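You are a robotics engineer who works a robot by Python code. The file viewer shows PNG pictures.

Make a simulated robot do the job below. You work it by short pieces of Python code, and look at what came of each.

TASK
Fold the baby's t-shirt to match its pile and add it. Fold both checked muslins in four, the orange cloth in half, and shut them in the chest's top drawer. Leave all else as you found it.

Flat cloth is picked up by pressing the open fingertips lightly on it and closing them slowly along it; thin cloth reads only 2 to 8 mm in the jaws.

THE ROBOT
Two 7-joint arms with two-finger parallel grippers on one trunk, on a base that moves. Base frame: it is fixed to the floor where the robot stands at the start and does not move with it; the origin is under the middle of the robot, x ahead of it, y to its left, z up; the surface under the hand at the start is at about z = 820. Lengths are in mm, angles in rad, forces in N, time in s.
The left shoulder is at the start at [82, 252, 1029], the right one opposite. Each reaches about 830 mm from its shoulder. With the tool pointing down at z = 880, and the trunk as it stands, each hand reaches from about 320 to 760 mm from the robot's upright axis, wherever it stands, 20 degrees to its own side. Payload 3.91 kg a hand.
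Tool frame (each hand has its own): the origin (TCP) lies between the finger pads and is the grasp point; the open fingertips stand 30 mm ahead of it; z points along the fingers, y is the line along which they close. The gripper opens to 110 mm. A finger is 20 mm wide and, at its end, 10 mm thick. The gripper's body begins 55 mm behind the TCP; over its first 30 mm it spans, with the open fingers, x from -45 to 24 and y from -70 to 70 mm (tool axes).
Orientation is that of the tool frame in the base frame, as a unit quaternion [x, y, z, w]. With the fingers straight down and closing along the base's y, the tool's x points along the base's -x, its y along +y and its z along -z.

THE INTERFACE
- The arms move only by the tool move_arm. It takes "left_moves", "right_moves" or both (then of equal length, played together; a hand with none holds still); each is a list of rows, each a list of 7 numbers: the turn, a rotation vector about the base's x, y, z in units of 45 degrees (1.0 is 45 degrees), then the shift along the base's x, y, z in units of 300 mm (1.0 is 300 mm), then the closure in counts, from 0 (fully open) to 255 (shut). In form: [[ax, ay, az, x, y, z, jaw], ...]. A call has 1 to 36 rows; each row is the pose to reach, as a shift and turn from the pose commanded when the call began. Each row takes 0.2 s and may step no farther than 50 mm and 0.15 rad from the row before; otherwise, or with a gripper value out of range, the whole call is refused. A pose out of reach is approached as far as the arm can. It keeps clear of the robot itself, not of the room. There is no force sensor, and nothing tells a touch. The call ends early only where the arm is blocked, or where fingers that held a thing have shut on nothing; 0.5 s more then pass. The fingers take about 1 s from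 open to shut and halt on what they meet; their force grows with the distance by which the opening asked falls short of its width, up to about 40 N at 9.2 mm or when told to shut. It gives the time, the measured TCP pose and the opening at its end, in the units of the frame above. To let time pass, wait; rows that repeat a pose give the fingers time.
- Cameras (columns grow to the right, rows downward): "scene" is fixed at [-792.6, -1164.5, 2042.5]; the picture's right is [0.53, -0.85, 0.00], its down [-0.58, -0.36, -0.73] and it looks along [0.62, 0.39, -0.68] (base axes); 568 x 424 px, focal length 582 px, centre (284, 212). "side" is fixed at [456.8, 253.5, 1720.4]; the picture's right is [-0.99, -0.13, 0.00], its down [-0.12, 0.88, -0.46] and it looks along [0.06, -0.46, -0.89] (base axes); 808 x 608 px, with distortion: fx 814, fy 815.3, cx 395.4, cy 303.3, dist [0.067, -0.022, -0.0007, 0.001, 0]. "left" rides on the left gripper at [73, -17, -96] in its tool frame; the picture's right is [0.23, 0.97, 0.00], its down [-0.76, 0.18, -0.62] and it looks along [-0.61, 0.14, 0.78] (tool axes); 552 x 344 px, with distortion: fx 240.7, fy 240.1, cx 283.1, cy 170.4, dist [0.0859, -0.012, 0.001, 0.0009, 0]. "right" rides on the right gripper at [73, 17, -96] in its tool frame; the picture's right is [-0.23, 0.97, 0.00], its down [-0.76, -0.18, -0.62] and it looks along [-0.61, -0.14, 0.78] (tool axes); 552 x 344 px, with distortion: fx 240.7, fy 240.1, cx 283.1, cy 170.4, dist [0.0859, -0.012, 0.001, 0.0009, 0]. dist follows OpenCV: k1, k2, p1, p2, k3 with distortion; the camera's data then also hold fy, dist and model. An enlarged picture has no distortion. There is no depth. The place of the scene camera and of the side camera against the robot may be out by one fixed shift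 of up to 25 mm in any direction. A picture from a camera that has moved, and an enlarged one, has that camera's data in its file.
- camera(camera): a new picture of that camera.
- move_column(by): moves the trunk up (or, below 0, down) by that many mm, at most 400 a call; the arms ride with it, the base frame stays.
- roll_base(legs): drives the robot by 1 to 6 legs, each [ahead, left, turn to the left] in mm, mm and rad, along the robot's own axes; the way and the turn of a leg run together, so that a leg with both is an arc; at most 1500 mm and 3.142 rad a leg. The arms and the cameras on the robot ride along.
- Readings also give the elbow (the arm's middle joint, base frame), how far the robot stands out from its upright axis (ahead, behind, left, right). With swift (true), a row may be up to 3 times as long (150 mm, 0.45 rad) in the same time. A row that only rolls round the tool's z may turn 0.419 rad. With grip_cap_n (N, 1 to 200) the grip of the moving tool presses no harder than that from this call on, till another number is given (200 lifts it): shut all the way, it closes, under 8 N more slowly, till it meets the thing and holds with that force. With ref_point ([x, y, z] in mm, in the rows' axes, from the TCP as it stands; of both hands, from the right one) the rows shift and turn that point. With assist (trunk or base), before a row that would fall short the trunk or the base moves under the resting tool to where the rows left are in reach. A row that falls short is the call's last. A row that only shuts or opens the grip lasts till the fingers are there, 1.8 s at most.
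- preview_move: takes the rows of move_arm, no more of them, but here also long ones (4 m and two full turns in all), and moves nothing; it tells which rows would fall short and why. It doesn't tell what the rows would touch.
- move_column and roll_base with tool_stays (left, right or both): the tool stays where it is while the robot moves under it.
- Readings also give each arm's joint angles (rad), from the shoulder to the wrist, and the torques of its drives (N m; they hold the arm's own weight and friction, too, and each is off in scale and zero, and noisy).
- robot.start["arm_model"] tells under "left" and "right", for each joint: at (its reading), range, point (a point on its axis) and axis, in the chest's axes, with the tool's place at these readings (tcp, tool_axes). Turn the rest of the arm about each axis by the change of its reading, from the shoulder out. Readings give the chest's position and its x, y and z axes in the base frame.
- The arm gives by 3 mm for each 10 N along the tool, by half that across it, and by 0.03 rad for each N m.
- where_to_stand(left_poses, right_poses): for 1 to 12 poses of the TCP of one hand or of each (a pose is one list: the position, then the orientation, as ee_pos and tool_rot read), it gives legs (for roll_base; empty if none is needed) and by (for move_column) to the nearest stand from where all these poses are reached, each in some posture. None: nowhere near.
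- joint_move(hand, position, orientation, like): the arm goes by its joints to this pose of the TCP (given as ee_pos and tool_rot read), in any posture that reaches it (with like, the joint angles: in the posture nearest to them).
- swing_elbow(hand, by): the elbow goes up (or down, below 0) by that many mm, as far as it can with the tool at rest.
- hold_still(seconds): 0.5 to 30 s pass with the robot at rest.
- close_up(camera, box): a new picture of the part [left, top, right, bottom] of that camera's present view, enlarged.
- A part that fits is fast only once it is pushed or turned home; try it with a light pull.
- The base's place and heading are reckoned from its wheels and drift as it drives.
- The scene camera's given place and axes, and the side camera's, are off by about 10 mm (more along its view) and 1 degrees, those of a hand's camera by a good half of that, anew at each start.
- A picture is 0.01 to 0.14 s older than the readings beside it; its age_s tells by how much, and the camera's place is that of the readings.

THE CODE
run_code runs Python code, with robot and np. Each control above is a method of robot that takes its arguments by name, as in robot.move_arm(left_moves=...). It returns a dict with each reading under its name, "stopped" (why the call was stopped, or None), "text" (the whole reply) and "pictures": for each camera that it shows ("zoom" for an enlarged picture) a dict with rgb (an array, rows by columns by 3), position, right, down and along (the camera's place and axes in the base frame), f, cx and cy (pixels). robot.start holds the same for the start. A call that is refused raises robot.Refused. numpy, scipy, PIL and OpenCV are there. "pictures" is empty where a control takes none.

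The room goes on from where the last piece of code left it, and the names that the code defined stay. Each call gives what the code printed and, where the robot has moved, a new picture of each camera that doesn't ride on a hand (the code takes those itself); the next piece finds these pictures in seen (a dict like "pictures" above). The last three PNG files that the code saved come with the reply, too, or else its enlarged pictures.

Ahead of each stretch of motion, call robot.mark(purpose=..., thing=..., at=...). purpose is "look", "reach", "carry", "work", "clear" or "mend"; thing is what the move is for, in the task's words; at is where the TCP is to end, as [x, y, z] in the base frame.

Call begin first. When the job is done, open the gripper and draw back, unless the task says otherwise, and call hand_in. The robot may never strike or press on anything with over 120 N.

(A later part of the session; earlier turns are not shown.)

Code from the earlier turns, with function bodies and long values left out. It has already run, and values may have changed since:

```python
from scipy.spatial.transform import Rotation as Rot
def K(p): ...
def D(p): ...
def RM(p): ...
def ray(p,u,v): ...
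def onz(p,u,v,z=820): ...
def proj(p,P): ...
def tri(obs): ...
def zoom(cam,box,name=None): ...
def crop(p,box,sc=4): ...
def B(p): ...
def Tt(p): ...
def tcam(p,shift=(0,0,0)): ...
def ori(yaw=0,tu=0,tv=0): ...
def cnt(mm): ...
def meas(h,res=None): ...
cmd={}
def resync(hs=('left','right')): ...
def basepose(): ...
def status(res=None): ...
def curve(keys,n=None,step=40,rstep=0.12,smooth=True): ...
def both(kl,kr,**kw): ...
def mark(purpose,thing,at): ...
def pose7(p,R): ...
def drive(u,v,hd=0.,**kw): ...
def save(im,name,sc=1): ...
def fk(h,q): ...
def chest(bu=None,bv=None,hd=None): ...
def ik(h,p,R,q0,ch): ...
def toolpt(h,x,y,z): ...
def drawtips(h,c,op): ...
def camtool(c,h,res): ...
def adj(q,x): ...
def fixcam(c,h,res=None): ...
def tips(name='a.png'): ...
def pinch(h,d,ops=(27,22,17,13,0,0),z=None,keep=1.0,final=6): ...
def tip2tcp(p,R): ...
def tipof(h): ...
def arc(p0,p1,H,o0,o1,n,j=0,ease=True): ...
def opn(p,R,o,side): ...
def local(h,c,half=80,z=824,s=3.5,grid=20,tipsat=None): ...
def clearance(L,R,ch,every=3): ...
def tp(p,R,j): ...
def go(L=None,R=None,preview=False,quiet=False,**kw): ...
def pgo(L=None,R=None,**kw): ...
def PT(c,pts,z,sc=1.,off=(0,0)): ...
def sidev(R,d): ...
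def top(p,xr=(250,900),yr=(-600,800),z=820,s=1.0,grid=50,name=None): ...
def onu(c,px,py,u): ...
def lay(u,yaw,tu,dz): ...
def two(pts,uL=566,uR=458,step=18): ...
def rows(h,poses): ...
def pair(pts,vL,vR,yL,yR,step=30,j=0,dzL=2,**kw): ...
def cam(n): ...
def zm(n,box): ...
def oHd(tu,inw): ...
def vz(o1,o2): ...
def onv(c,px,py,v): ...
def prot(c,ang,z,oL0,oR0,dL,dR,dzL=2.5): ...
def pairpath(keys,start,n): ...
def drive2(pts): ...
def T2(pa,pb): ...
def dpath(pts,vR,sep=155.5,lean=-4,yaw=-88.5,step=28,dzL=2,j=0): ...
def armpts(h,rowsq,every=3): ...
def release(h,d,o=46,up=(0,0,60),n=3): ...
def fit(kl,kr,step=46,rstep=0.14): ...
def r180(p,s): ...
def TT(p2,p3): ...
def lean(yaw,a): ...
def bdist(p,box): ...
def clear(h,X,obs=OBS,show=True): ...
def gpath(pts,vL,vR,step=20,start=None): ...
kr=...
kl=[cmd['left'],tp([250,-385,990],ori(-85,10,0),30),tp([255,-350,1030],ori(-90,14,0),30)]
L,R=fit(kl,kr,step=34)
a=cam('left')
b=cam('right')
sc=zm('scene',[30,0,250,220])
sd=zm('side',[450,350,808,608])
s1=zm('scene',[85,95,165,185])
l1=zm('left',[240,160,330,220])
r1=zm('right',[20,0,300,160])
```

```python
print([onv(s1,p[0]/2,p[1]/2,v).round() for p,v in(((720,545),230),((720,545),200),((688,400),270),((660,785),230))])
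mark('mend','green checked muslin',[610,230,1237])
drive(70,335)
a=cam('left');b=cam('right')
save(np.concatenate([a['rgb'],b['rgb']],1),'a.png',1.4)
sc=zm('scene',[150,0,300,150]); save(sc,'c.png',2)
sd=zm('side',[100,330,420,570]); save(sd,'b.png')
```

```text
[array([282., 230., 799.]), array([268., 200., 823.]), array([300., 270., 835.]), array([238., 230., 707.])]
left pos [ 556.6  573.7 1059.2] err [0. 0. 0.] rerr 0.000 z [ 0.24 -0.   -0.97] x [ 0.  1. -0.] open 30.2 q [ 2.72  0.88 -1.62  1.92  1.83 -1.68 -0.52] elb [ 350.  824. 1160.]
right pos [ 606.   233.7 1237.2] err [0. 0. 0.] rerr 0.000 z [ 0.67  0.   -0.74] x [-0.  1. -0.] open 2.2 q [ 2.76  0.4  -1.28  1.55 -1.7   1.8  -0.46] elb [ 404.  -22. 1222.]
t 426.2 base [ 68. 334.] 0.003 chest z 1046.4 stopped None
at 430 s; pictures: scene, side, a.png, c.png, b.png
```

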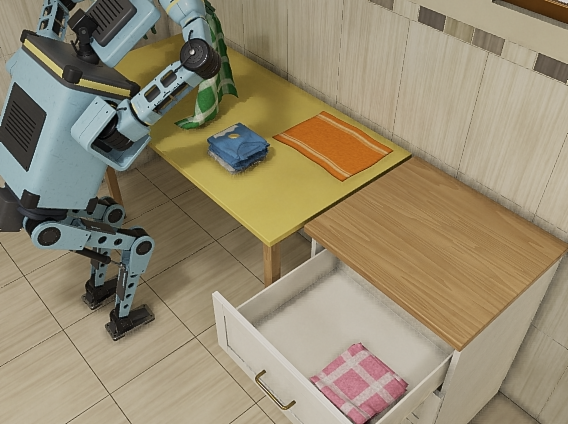

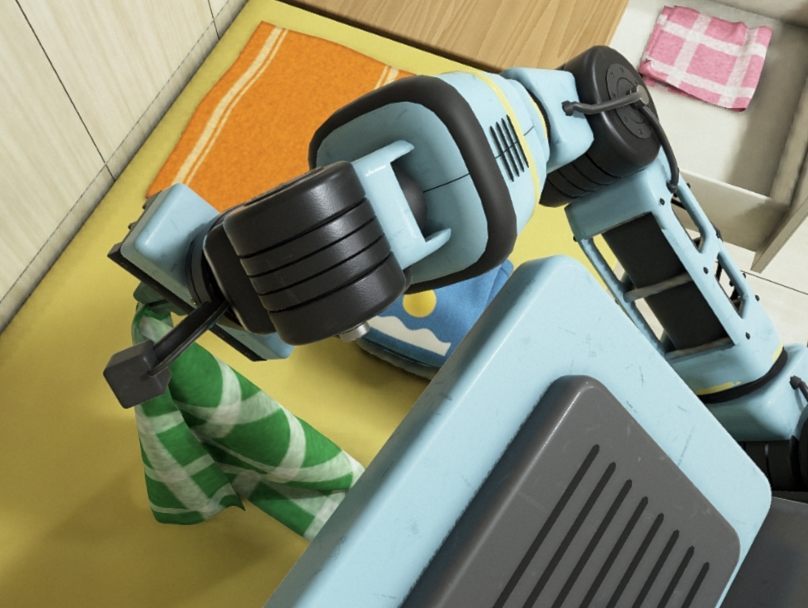

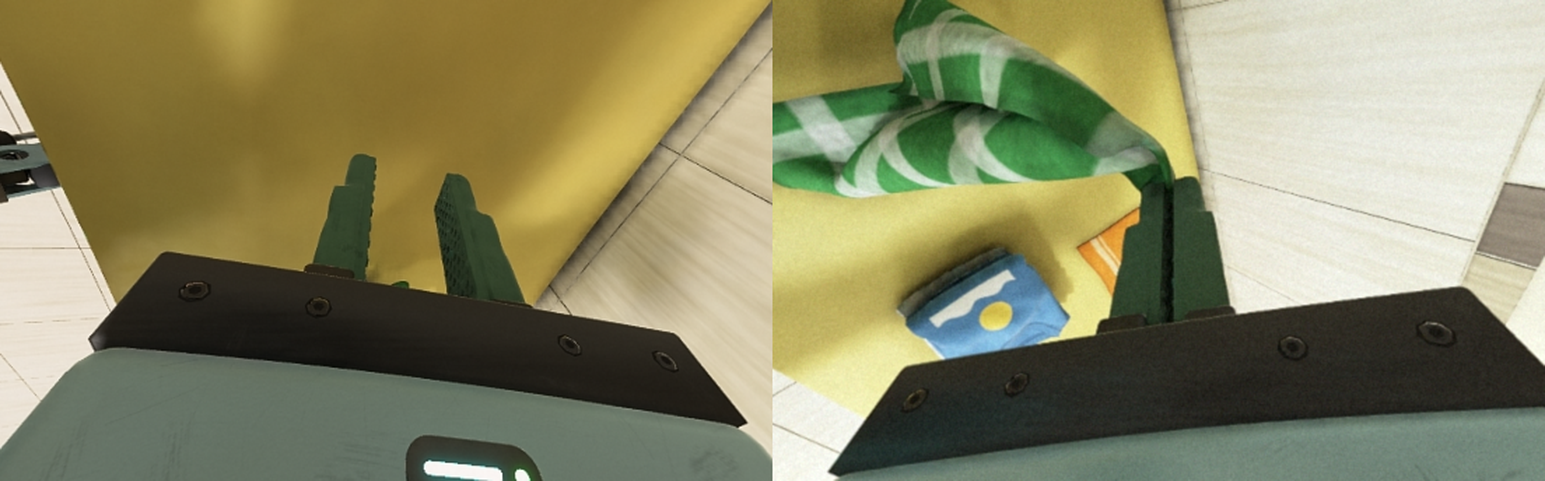

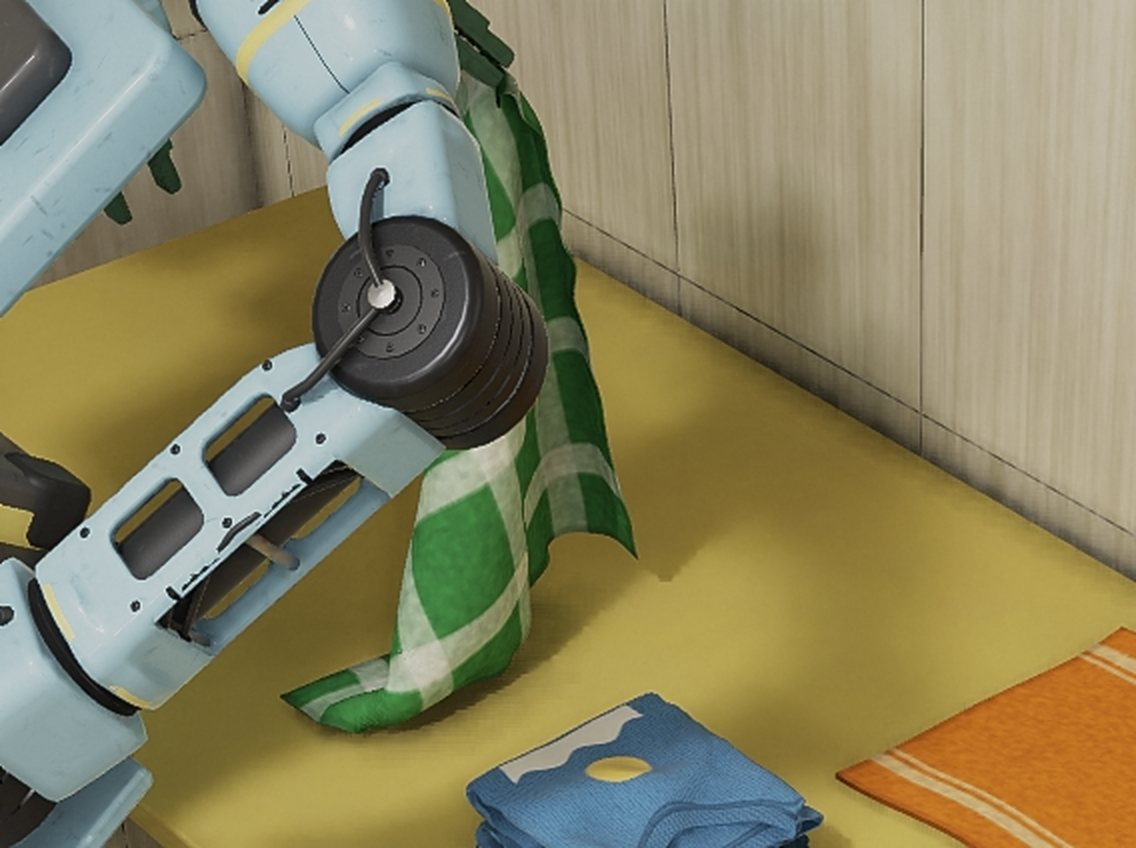

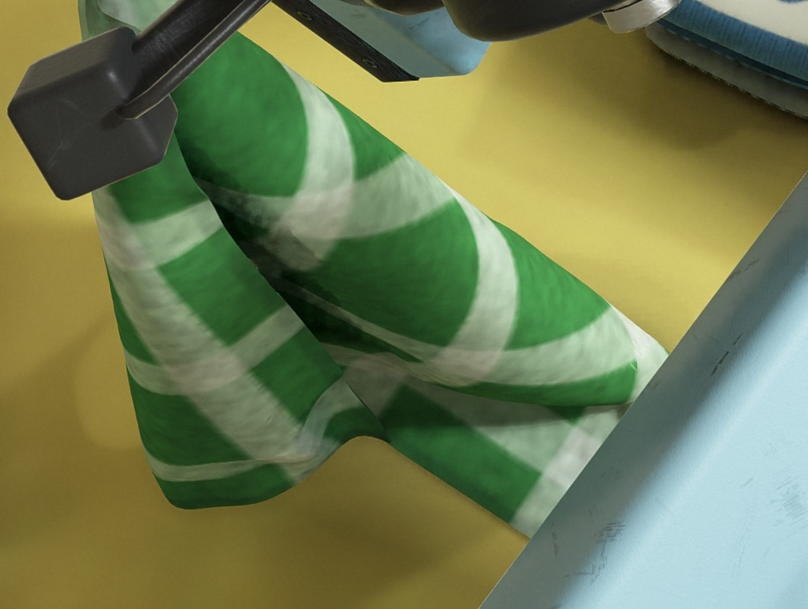

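```python
print('near pt',tri([(sd,388,441),(b,120/1.4,93/1.4)]))
print('scene corner',[onz(sc,637/2,557/2,z).round() for z in(825,840,860,880)])
print('scene lobe',[onz(sc,533/2,585/2,z).round() for z in(825,840,860,880)])
print('side lobe',[onz(sd,175,505,z).round() for z in(825,840,860,880)])
print('A',onz(sc,280/2,696/2,822).round())
s2=zm('side',[110,290,300,540]); save(s2,'a.png',1.3)
r1=zm('right',[0,0,320,170]); save(r1,'b.png',2)
s1=zm('scene',[185,45,265,125]); save(s1,'c.png',2)
```

```text
near pt (array([579.07980128, 272.25299579, 882.83514405]), [0.1781463269497053, 0.17814632694966576])
scene corner [array([726., 248., 825.]), array([711., 229., 840.]), array([693., 203., 860.]), array([674., 177., 880.])]
scene lobe [array([652., 267., 825.]), array([638., 248., 840.]), array([621., 222., 860.]), array([603., 196., 880.])]
side lobe [array([664., 325., 825.]), array([659., 326., 840.]), array([652., 328., 860.]), array([645., 329., 880.])]
A [453. 275. 822.]
at 430 s; pictures: a.png, b.png, c.png
```

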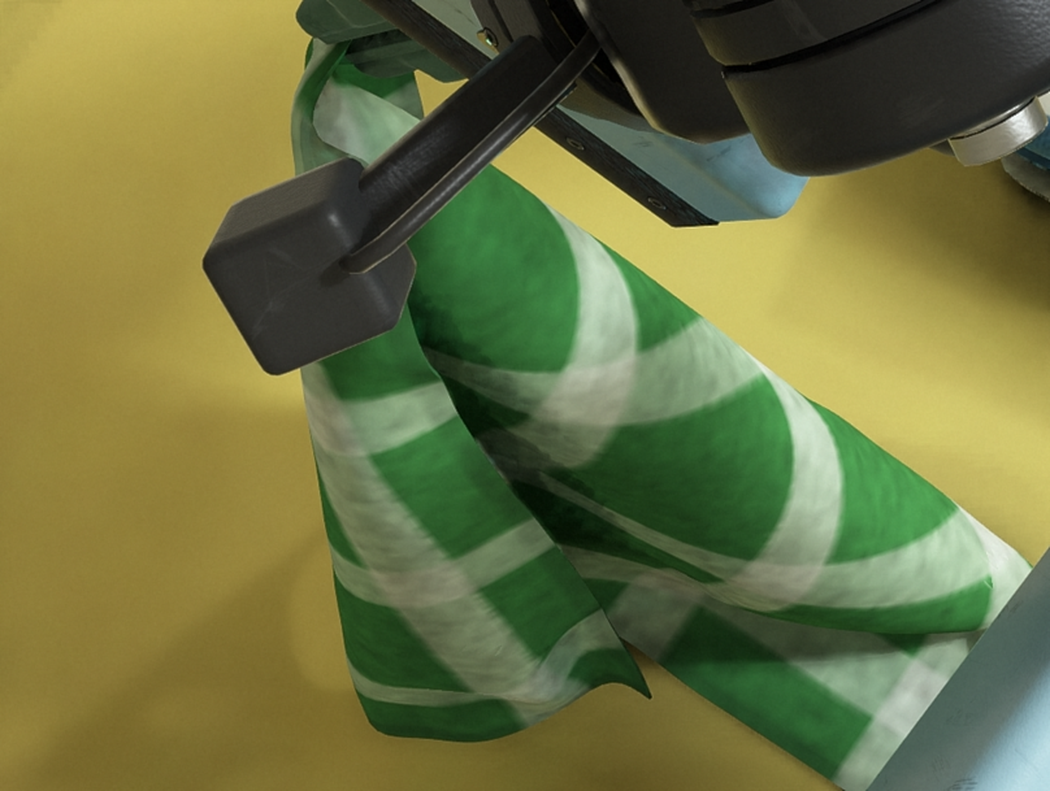

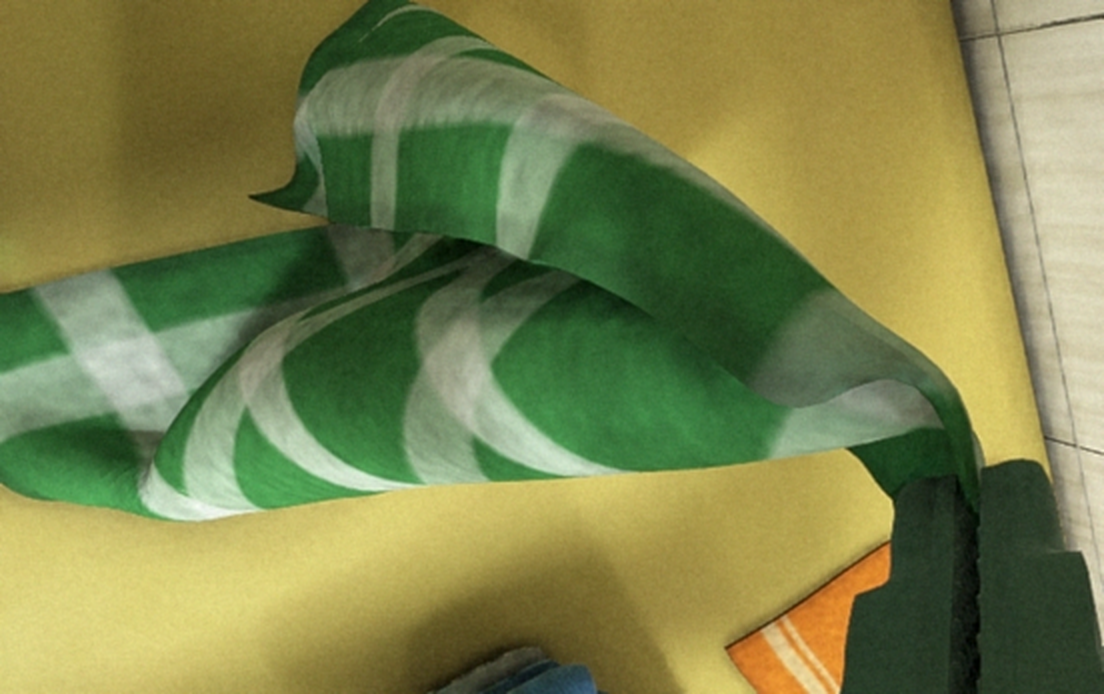

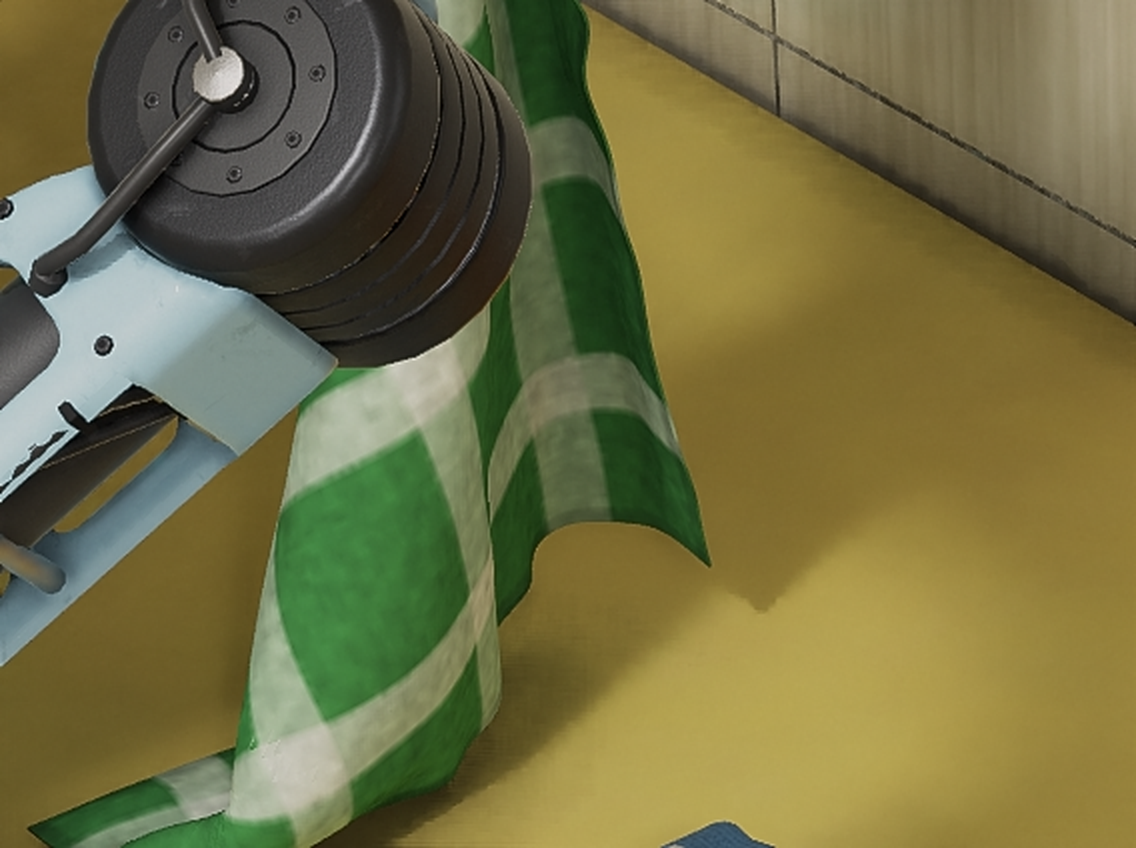

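```python
kr=[cmd['right'],tp([622,300,1200],ori(-90,40,4),0),tp([622,325,1165],ori(-90,36,6),0),tp([640,290,1115],ori(-90,32,6),0),tp([668,220,1050],ori(-90,26,6),0),tp([690,160,985],ori(-90,20,6),0)]
R=curve(kr,step=22)
if go(None,R,preview=True):
    mark('mend','green checked muslin',R[-1][0]); go(None,R)
    a=cam('left');b=cam('right')
    save(np.concatenate([a['rgb'],b['rgb']],1),'a.png',1.4)
    sc=zm('scene',[150,40,290,150]); save(sc,'c.png',2)
    sd=zm('side',[80,360,400,608]); save(sd,'b.png')
```

```text
every row is in reach
left pos [ 556.3  573.7 1059.4] err [-0.3  0.   0.2] rerr 0.000 z [ 0.24 -0.   -0.97] x [ 0.  1. -0.] open 30.2 q [ 2.73  0.87 -1.62  1.91  1.84 -1.69 -0.52] elb [ 351.  823. 1157.]
right pos [ 679.6  156.1 1013.2] err [-0.2 -0.8  0.2] rerr 0.005 z [ 0.34  0.1  -0.93] x [-0.02  0.99  0.1 ] open 2.2 q [ 2.37  0.63 -1.38  1.58 -1.64  1.59 -0.62] elb [ 428.  -88. 1093.]
t 433.7 base [ 68. 334.] 0.003 chest z 1042.3 stopped None
at 434 s; pictures: scene, side, a.png, c.png, b.png
```

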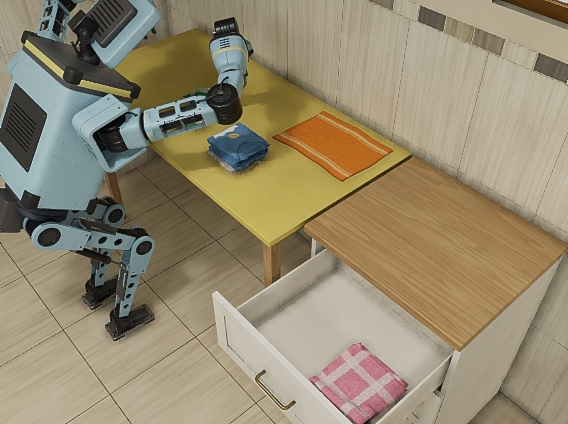

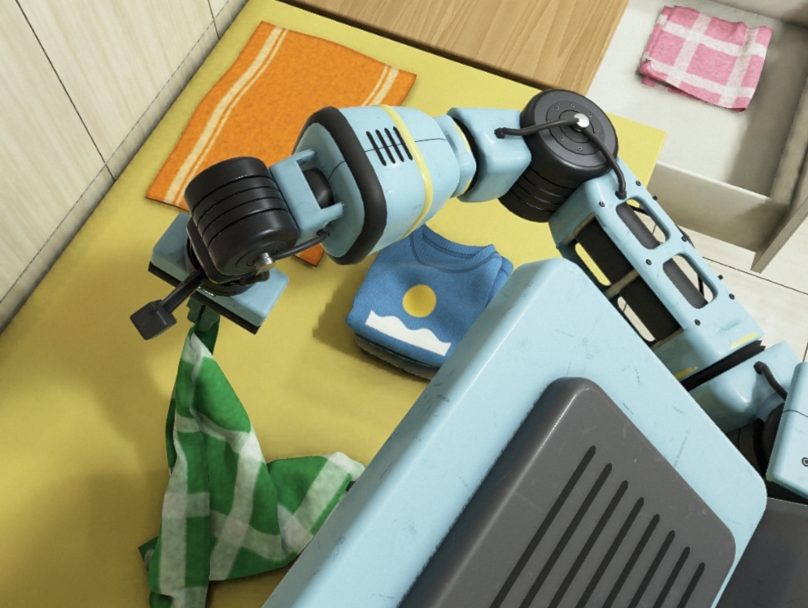

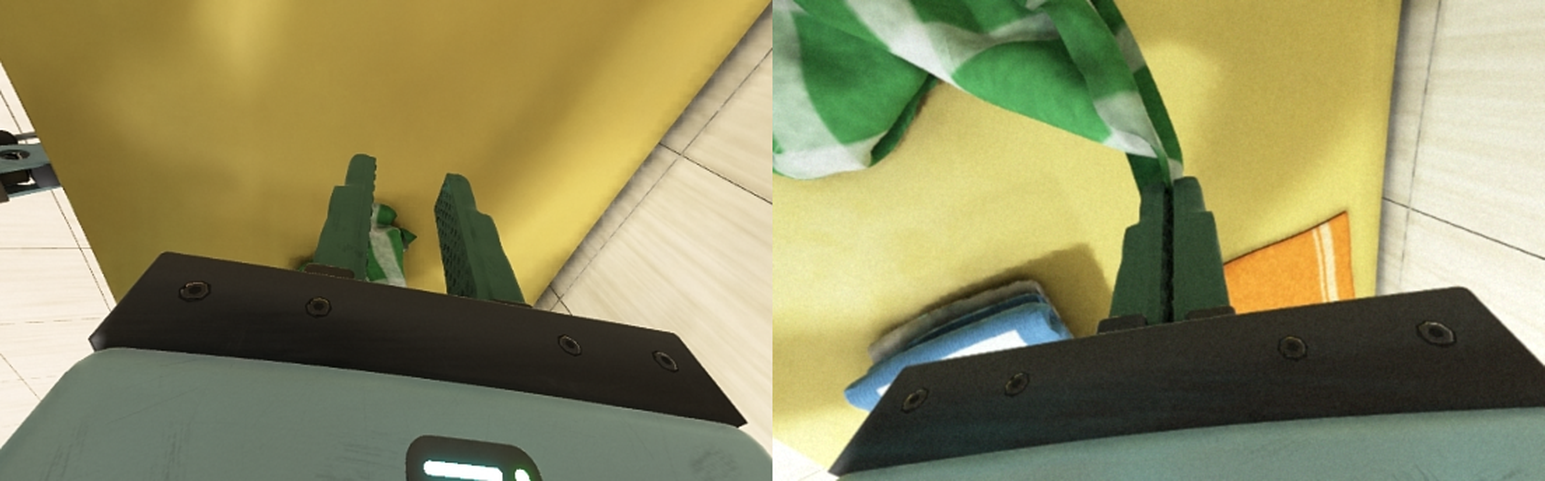

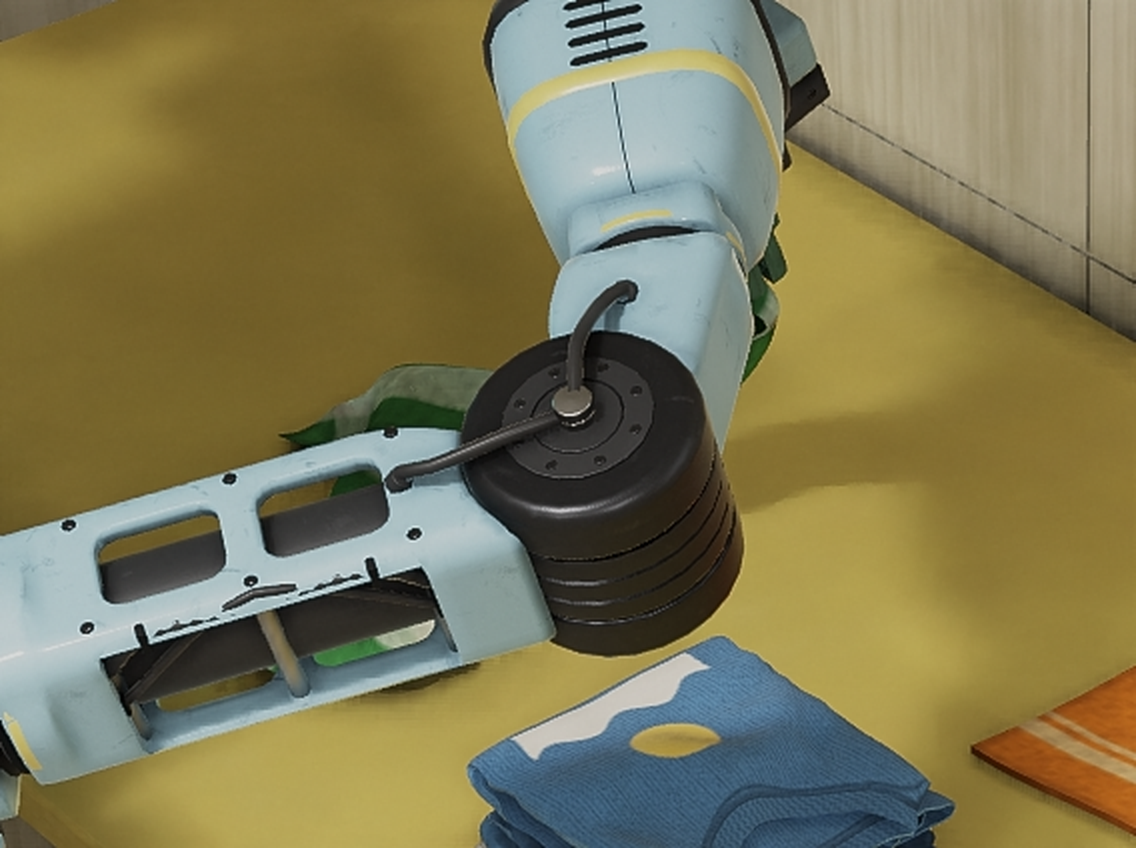

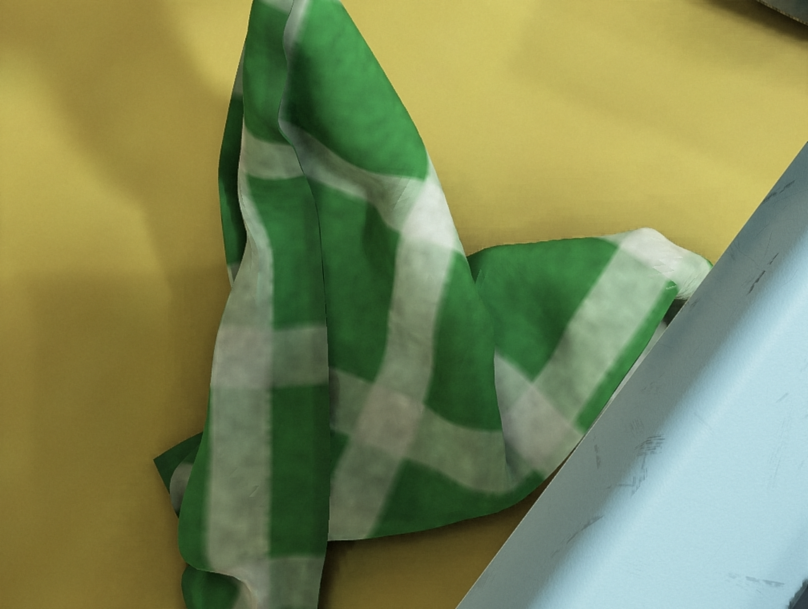

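```python
Bp=onz(sc,278/2,436/2,823); print(Bp.round(), onz(sd,327,545,850).round(), onz(sd,322,608,840).round())
oB=ori(-75,0,0)
L=curve([cmd['left'],tp([Bp[0]+15,Bp[1]+30,950],ori(-80,6,0),30),tp([Bp[0]+18,Bp[1]-5,895],oB,30)],step=36)
if go(L,None,preview=True):
    mark('mend','green checked muslin',[Bp[0]+15,Bp[1]-15,853]); go(L,None)
    a=cam('left'); save(a,'a.png',2)
    top(a,xr=(Bp[0]-80,Bp[0]+140),yr=(Bp[1]-150,Bp[1]+70),z=824,s=3.6,grid=20,name='b.png')
    zl=zm('left',[170,10,420,190]); save(zl,'c.png',2)
```

```text
[578. 403. 823.] [591. 355. 850.] [583. 377. 840.]
every row is in reach
left pos [595.8 397.9 924.8] err [ 0.2  0.1 -0.2] rerr 0.005 z [ 0.  0. -1.] x [-0.26  0.96  0.  ] open 30.2 q [ 2.47  0.35 -1.74  1.59  1.86 -1.51 -0.1 ] elb [ 459.  674. 1125.]
right pos [ 679.6  156.5 1013.3] err [-0.2 -0.4  0.3] rerr 0.005 z [ 0.34  0.1  -0.93] x [-0.02  0.99  0.1 ] open 2.2 q [ 2.36  0.63 -1.38  1.58 -1.64  1.59 -0.62] elb [ 428.  -89. 1094.]
t 436.0 base [ 68. 334.] 0.003 chest z 1043.0 stopped None
at 436 s; pictures: scene, side, a.png, b.png, c.png
```

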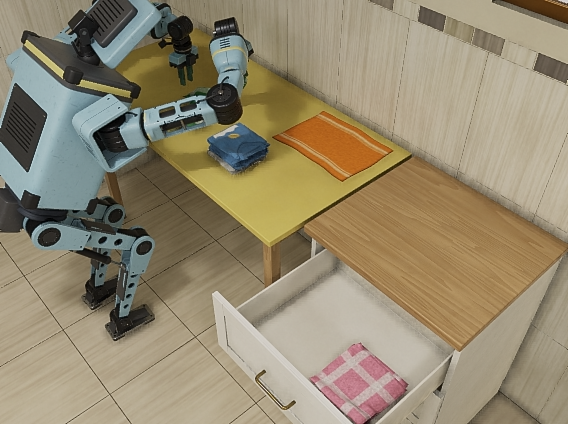

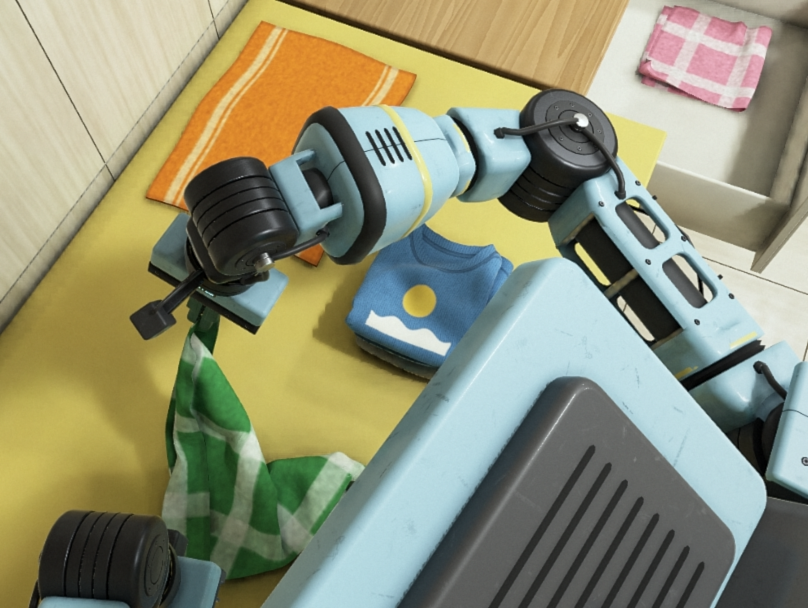

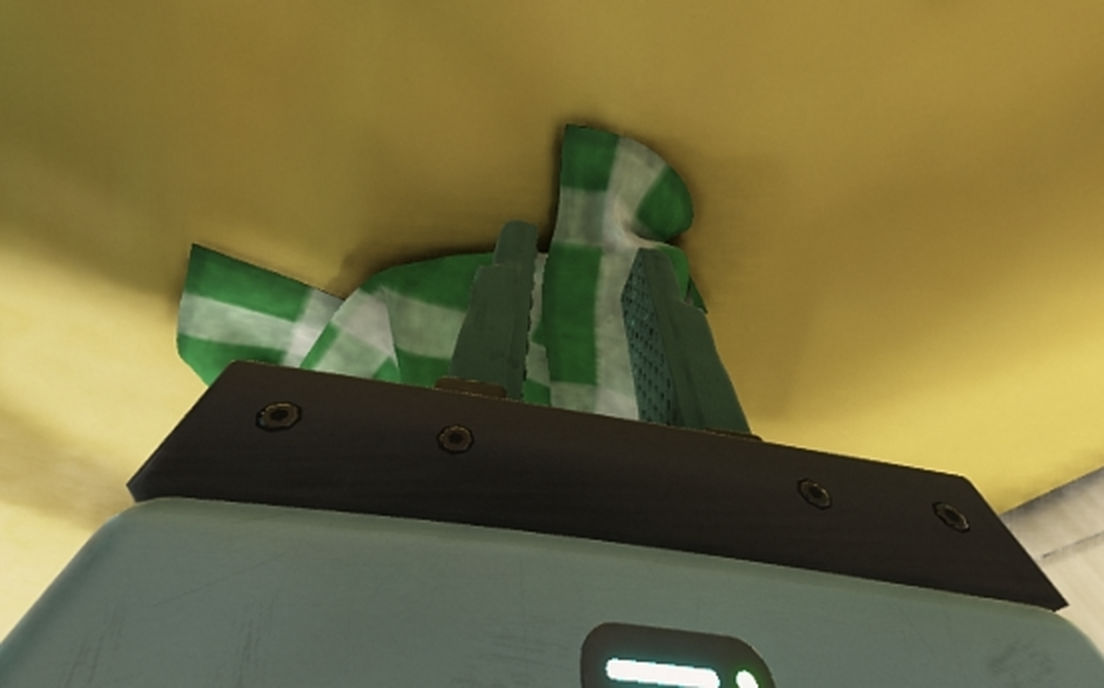

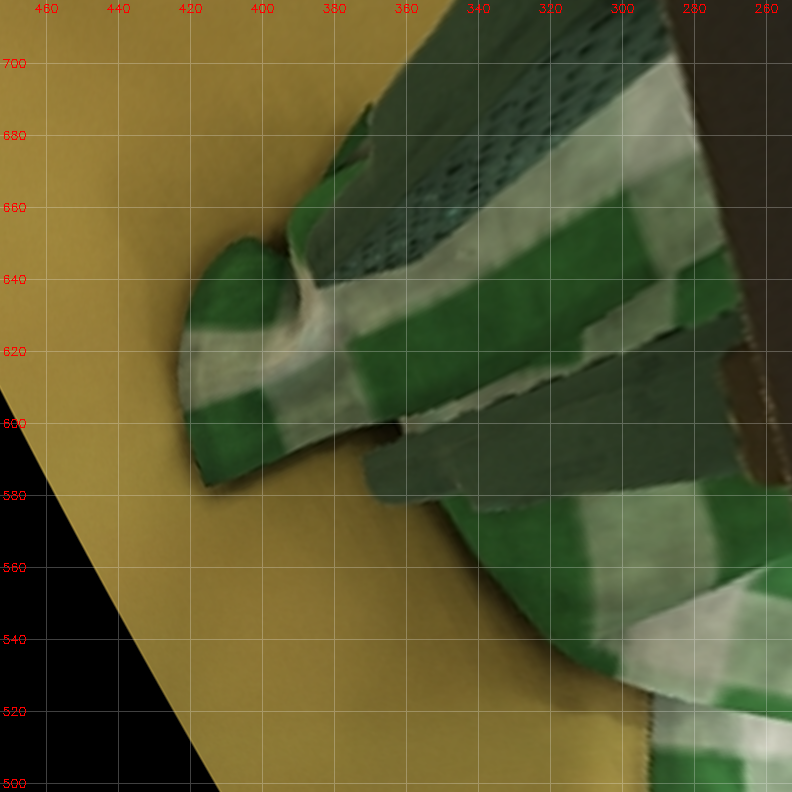

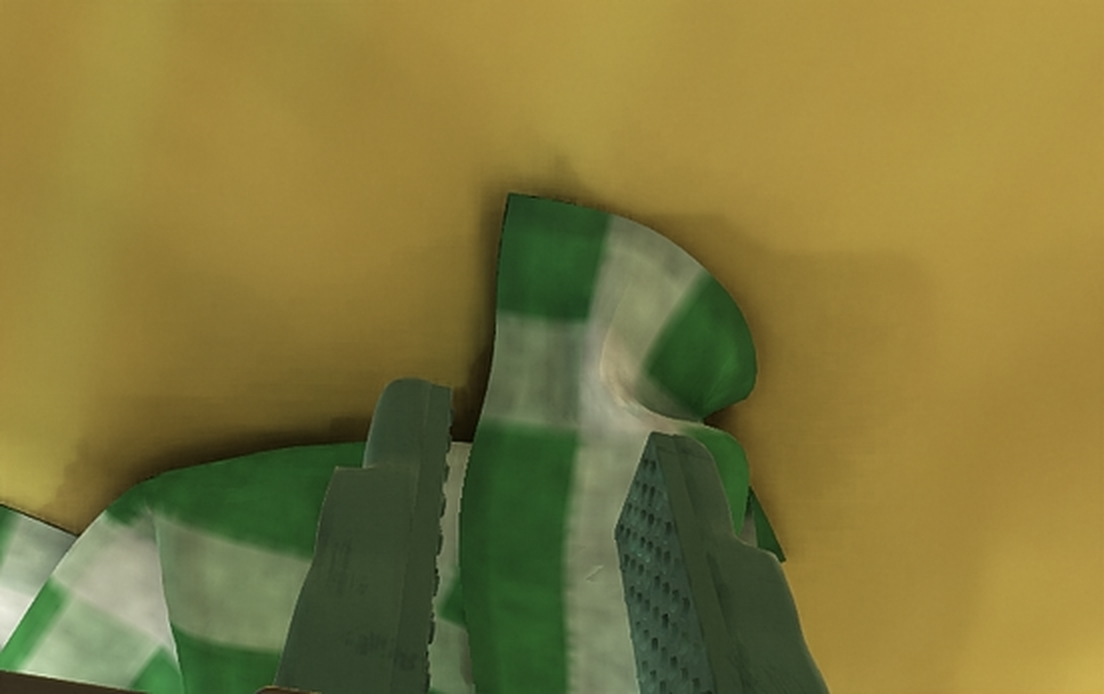

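```python
oB=ori(-67)*Rot.from_euler('x',0)
L=curve([cmd['left'],tp([603,407,848],oB,29),tp([604,408,822.3],oB,29)],step=20)
if pgo(L,None):
    save(zm('left',[190,50,400,210]),'a.png',2)
```

```text
every row is in reach
left pos [604.9 408.1 855.4] err [0.9 0.1 3.1] rerr 0.007 z [ 0.01  0.   -1.  ] x [-0.39  0.92  0.  ] open 27.5 q [ 2.38  0.37 -1.82  1.6   1.76 -1.4   0.03] elb [ 466.  680. 1092.]
right pos [ 679.1  156.5 1013.3] err [-0.6 -0.4  0.3] rerr 0.005 z [ 0.34  0.1  -0.93] x [-0.02  0.99  0.1 ] open 2.2 q [ 2.36  0.63 -1.38  1.58 -1.64  1.59 -0.62] elb [ 428.  -89. 1094.]
t 437.5 base [ 68. 334.] 0.003 chest z 1042.8 stopped None
at 438 s; pictures: scene, side, a.png
```

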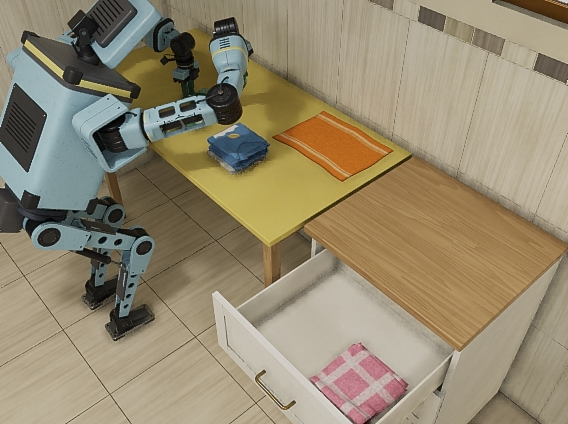

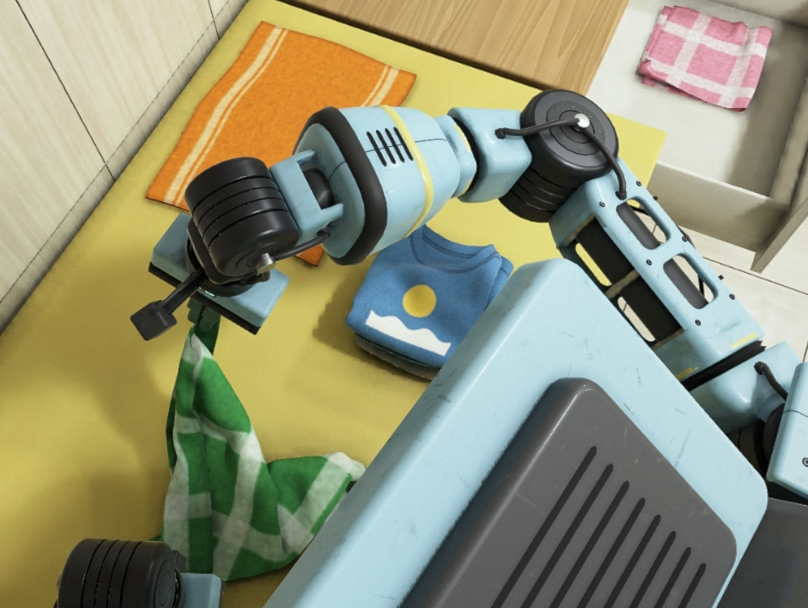

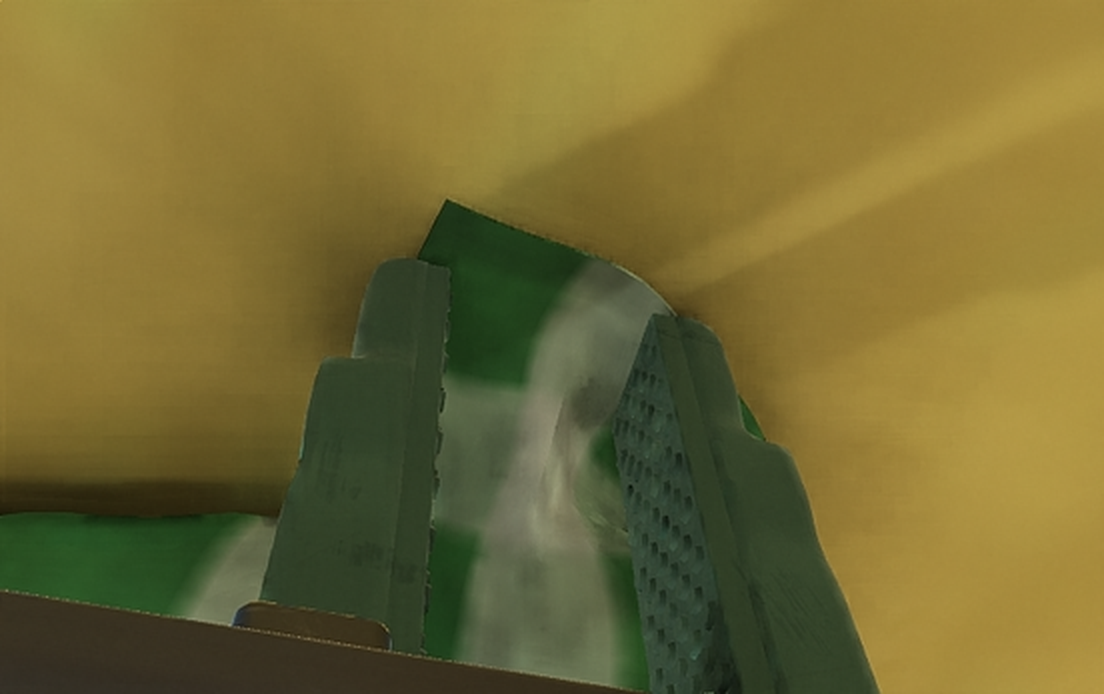

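```python
L=pinch('left',[-0.92,-0.39],ops=(22,17,13,0,0),keep=0.0); go(L,None)
save(zm('left',[190,50,400,210]),'a.png',2)
```

```text
left pos [604.8 408.3 855.4] err [0.8 0.3 3.1] rerr 0.006 z [ 0. -0. -1.] x [-0.39  0.92 -0.  ] open 2.8 q [ 2.37  0.37 -1.81  1.61  1.76 -1.4   0.03] elb [ 466.  681. 1091.]
right pos [ 679.1  156.3 1013.5] err [-0.7 -0.6  0.5] rerr 0.005 z [ 0.34  0.1  -0.93] x [-0.02  0.99  0.1 ] open 2.2 q [ 2.36  0.63 -1.38  1.58 -1.64  1.59 -0.62] elb [ 428.  -89. 1094.]
t 444.1 base [ 68. 334.] 0.003 chest z 1042.7 stopped None
at 444 s; pictures: scene, side, a.png
```

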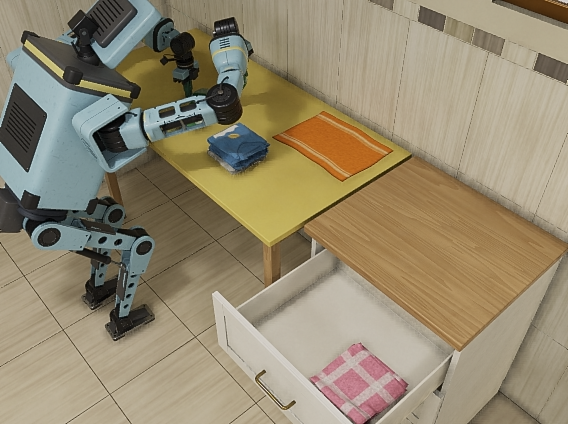

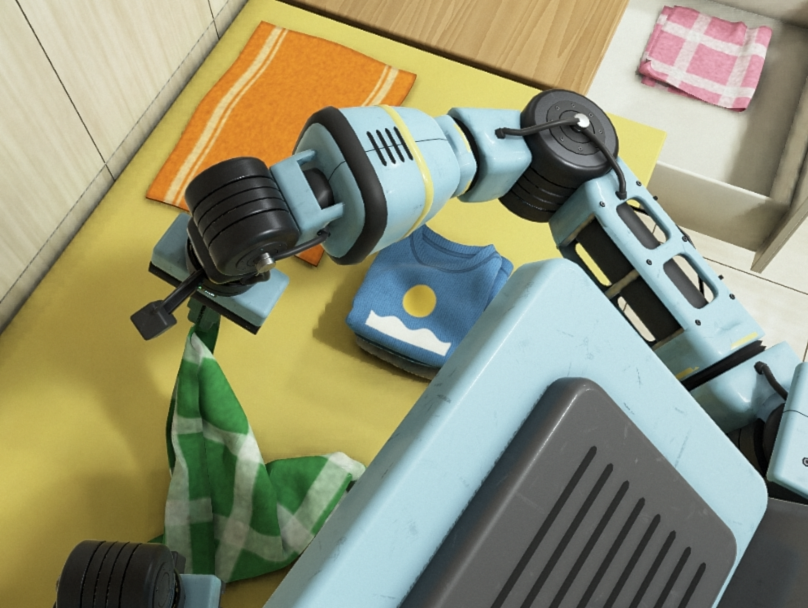

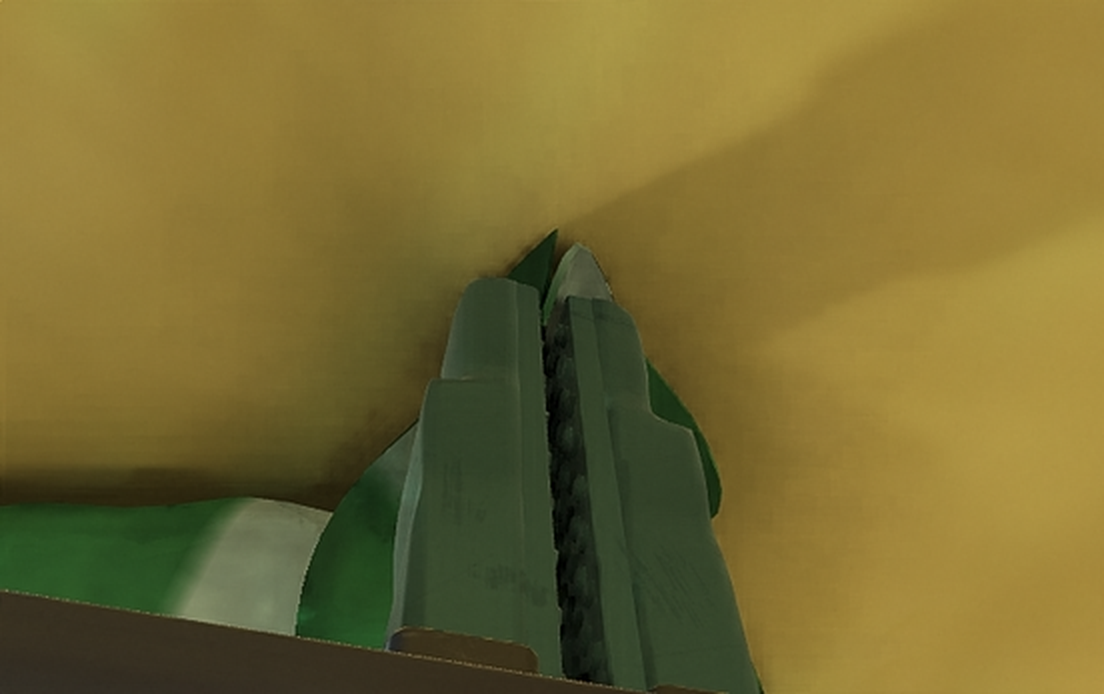

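```python
kl=[cmd['left'],tp([606,420,880],ori(-72,4,0),0),tp([604,470,1010],ori(-84,14,0),0),tp([596,506,1116],ori(-90,22,2),0)]
kr=[cmd['right'],tp([672,160,1005],ori(-90,20,5),0),tp([632,161,1060],ori(-90,21,3),0),tp([594,162,1114],ori(-90,22,0),0)]
L,R=both(kl,kr,step=30,rstep=0.1)
print([int(np.linalg.norm((l[0]+l[1].apply([0,0,30]))-(r[0]+r[1].apply([0,0,30])))) for l,r in zip(L,R)])
if go(L,R,preview=True):
    mark('work','green checked muslin',R[-1][0]); go(L,R)
    mark('work','green checked muslin',[190,172,1142]); drive(-325,345)
    a=cam('left');b=cam('right')
    save(np.concatenate([a['rgb'],b['rgb']],1),'a.png',1.4)
    sc=zm('scene',[50,20,230,200]); save(sc,'c.png',1.8)
    sd=zm('side',[450,350,808,608]); save(sd,'b.png')
```

```text
[301, 296, 295, 298, 302, 308, 314, 321, 328, 335, 344]
every row is in reach
left pos [ 584.9  504.8 1143.8] err [ 0.1 -0.2  0. ] rerr 0.004 z [ 0.38  0.04 -0.93] x [-0.01  1.    0.04] open 2.5 q [ 2.8   0.61 -1.53  1.68  1.78 -1.77 -0.48] elb [ 383.  753. 1206.]
right pos [ 583.   161.7 1141.9] err [ 0.2 -0.3  0.1] rerr 0.007 z [ 0.37 -0.   -0.93] x [-0.  1. -0.] open 2.2 q [ 2.62  0.61 -1.28  1.69 -1.46  1.9  -0.47] elb [ 405.  -84. 1166.]
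t 446.9 base [ 68. 334.] 0.003 chest z 1042.5 stopped None
left pos [ 192.7  515.6 1144.2] err [0. 0. 0.] rerr 0.000 z [ 0.38  0.03 -0.93] x [-0.    1.    0.04] open 2.5 q [ 2.8   0.61 -1.53  1.68  1.78 -1.77 -0.48] elb [  -8.  765. 1206.]
right pos [ 189.3  172.5 1142. ] err [0. 0. 0.] rerr 0.000 z [ 0.38  0.   -0.93] x [0. 1. 0.] open 2.2 q [ 2.62  0.61 -1.28  1.7  -1.47  1.89 -0.46] elb [  10.  -74. 1166.]
t 450.1 base [-322.  350.] -0.002 chest z 1042.8 stopped None
at 454 s; pictures: scene, side, a.png, c.png, b.png
```

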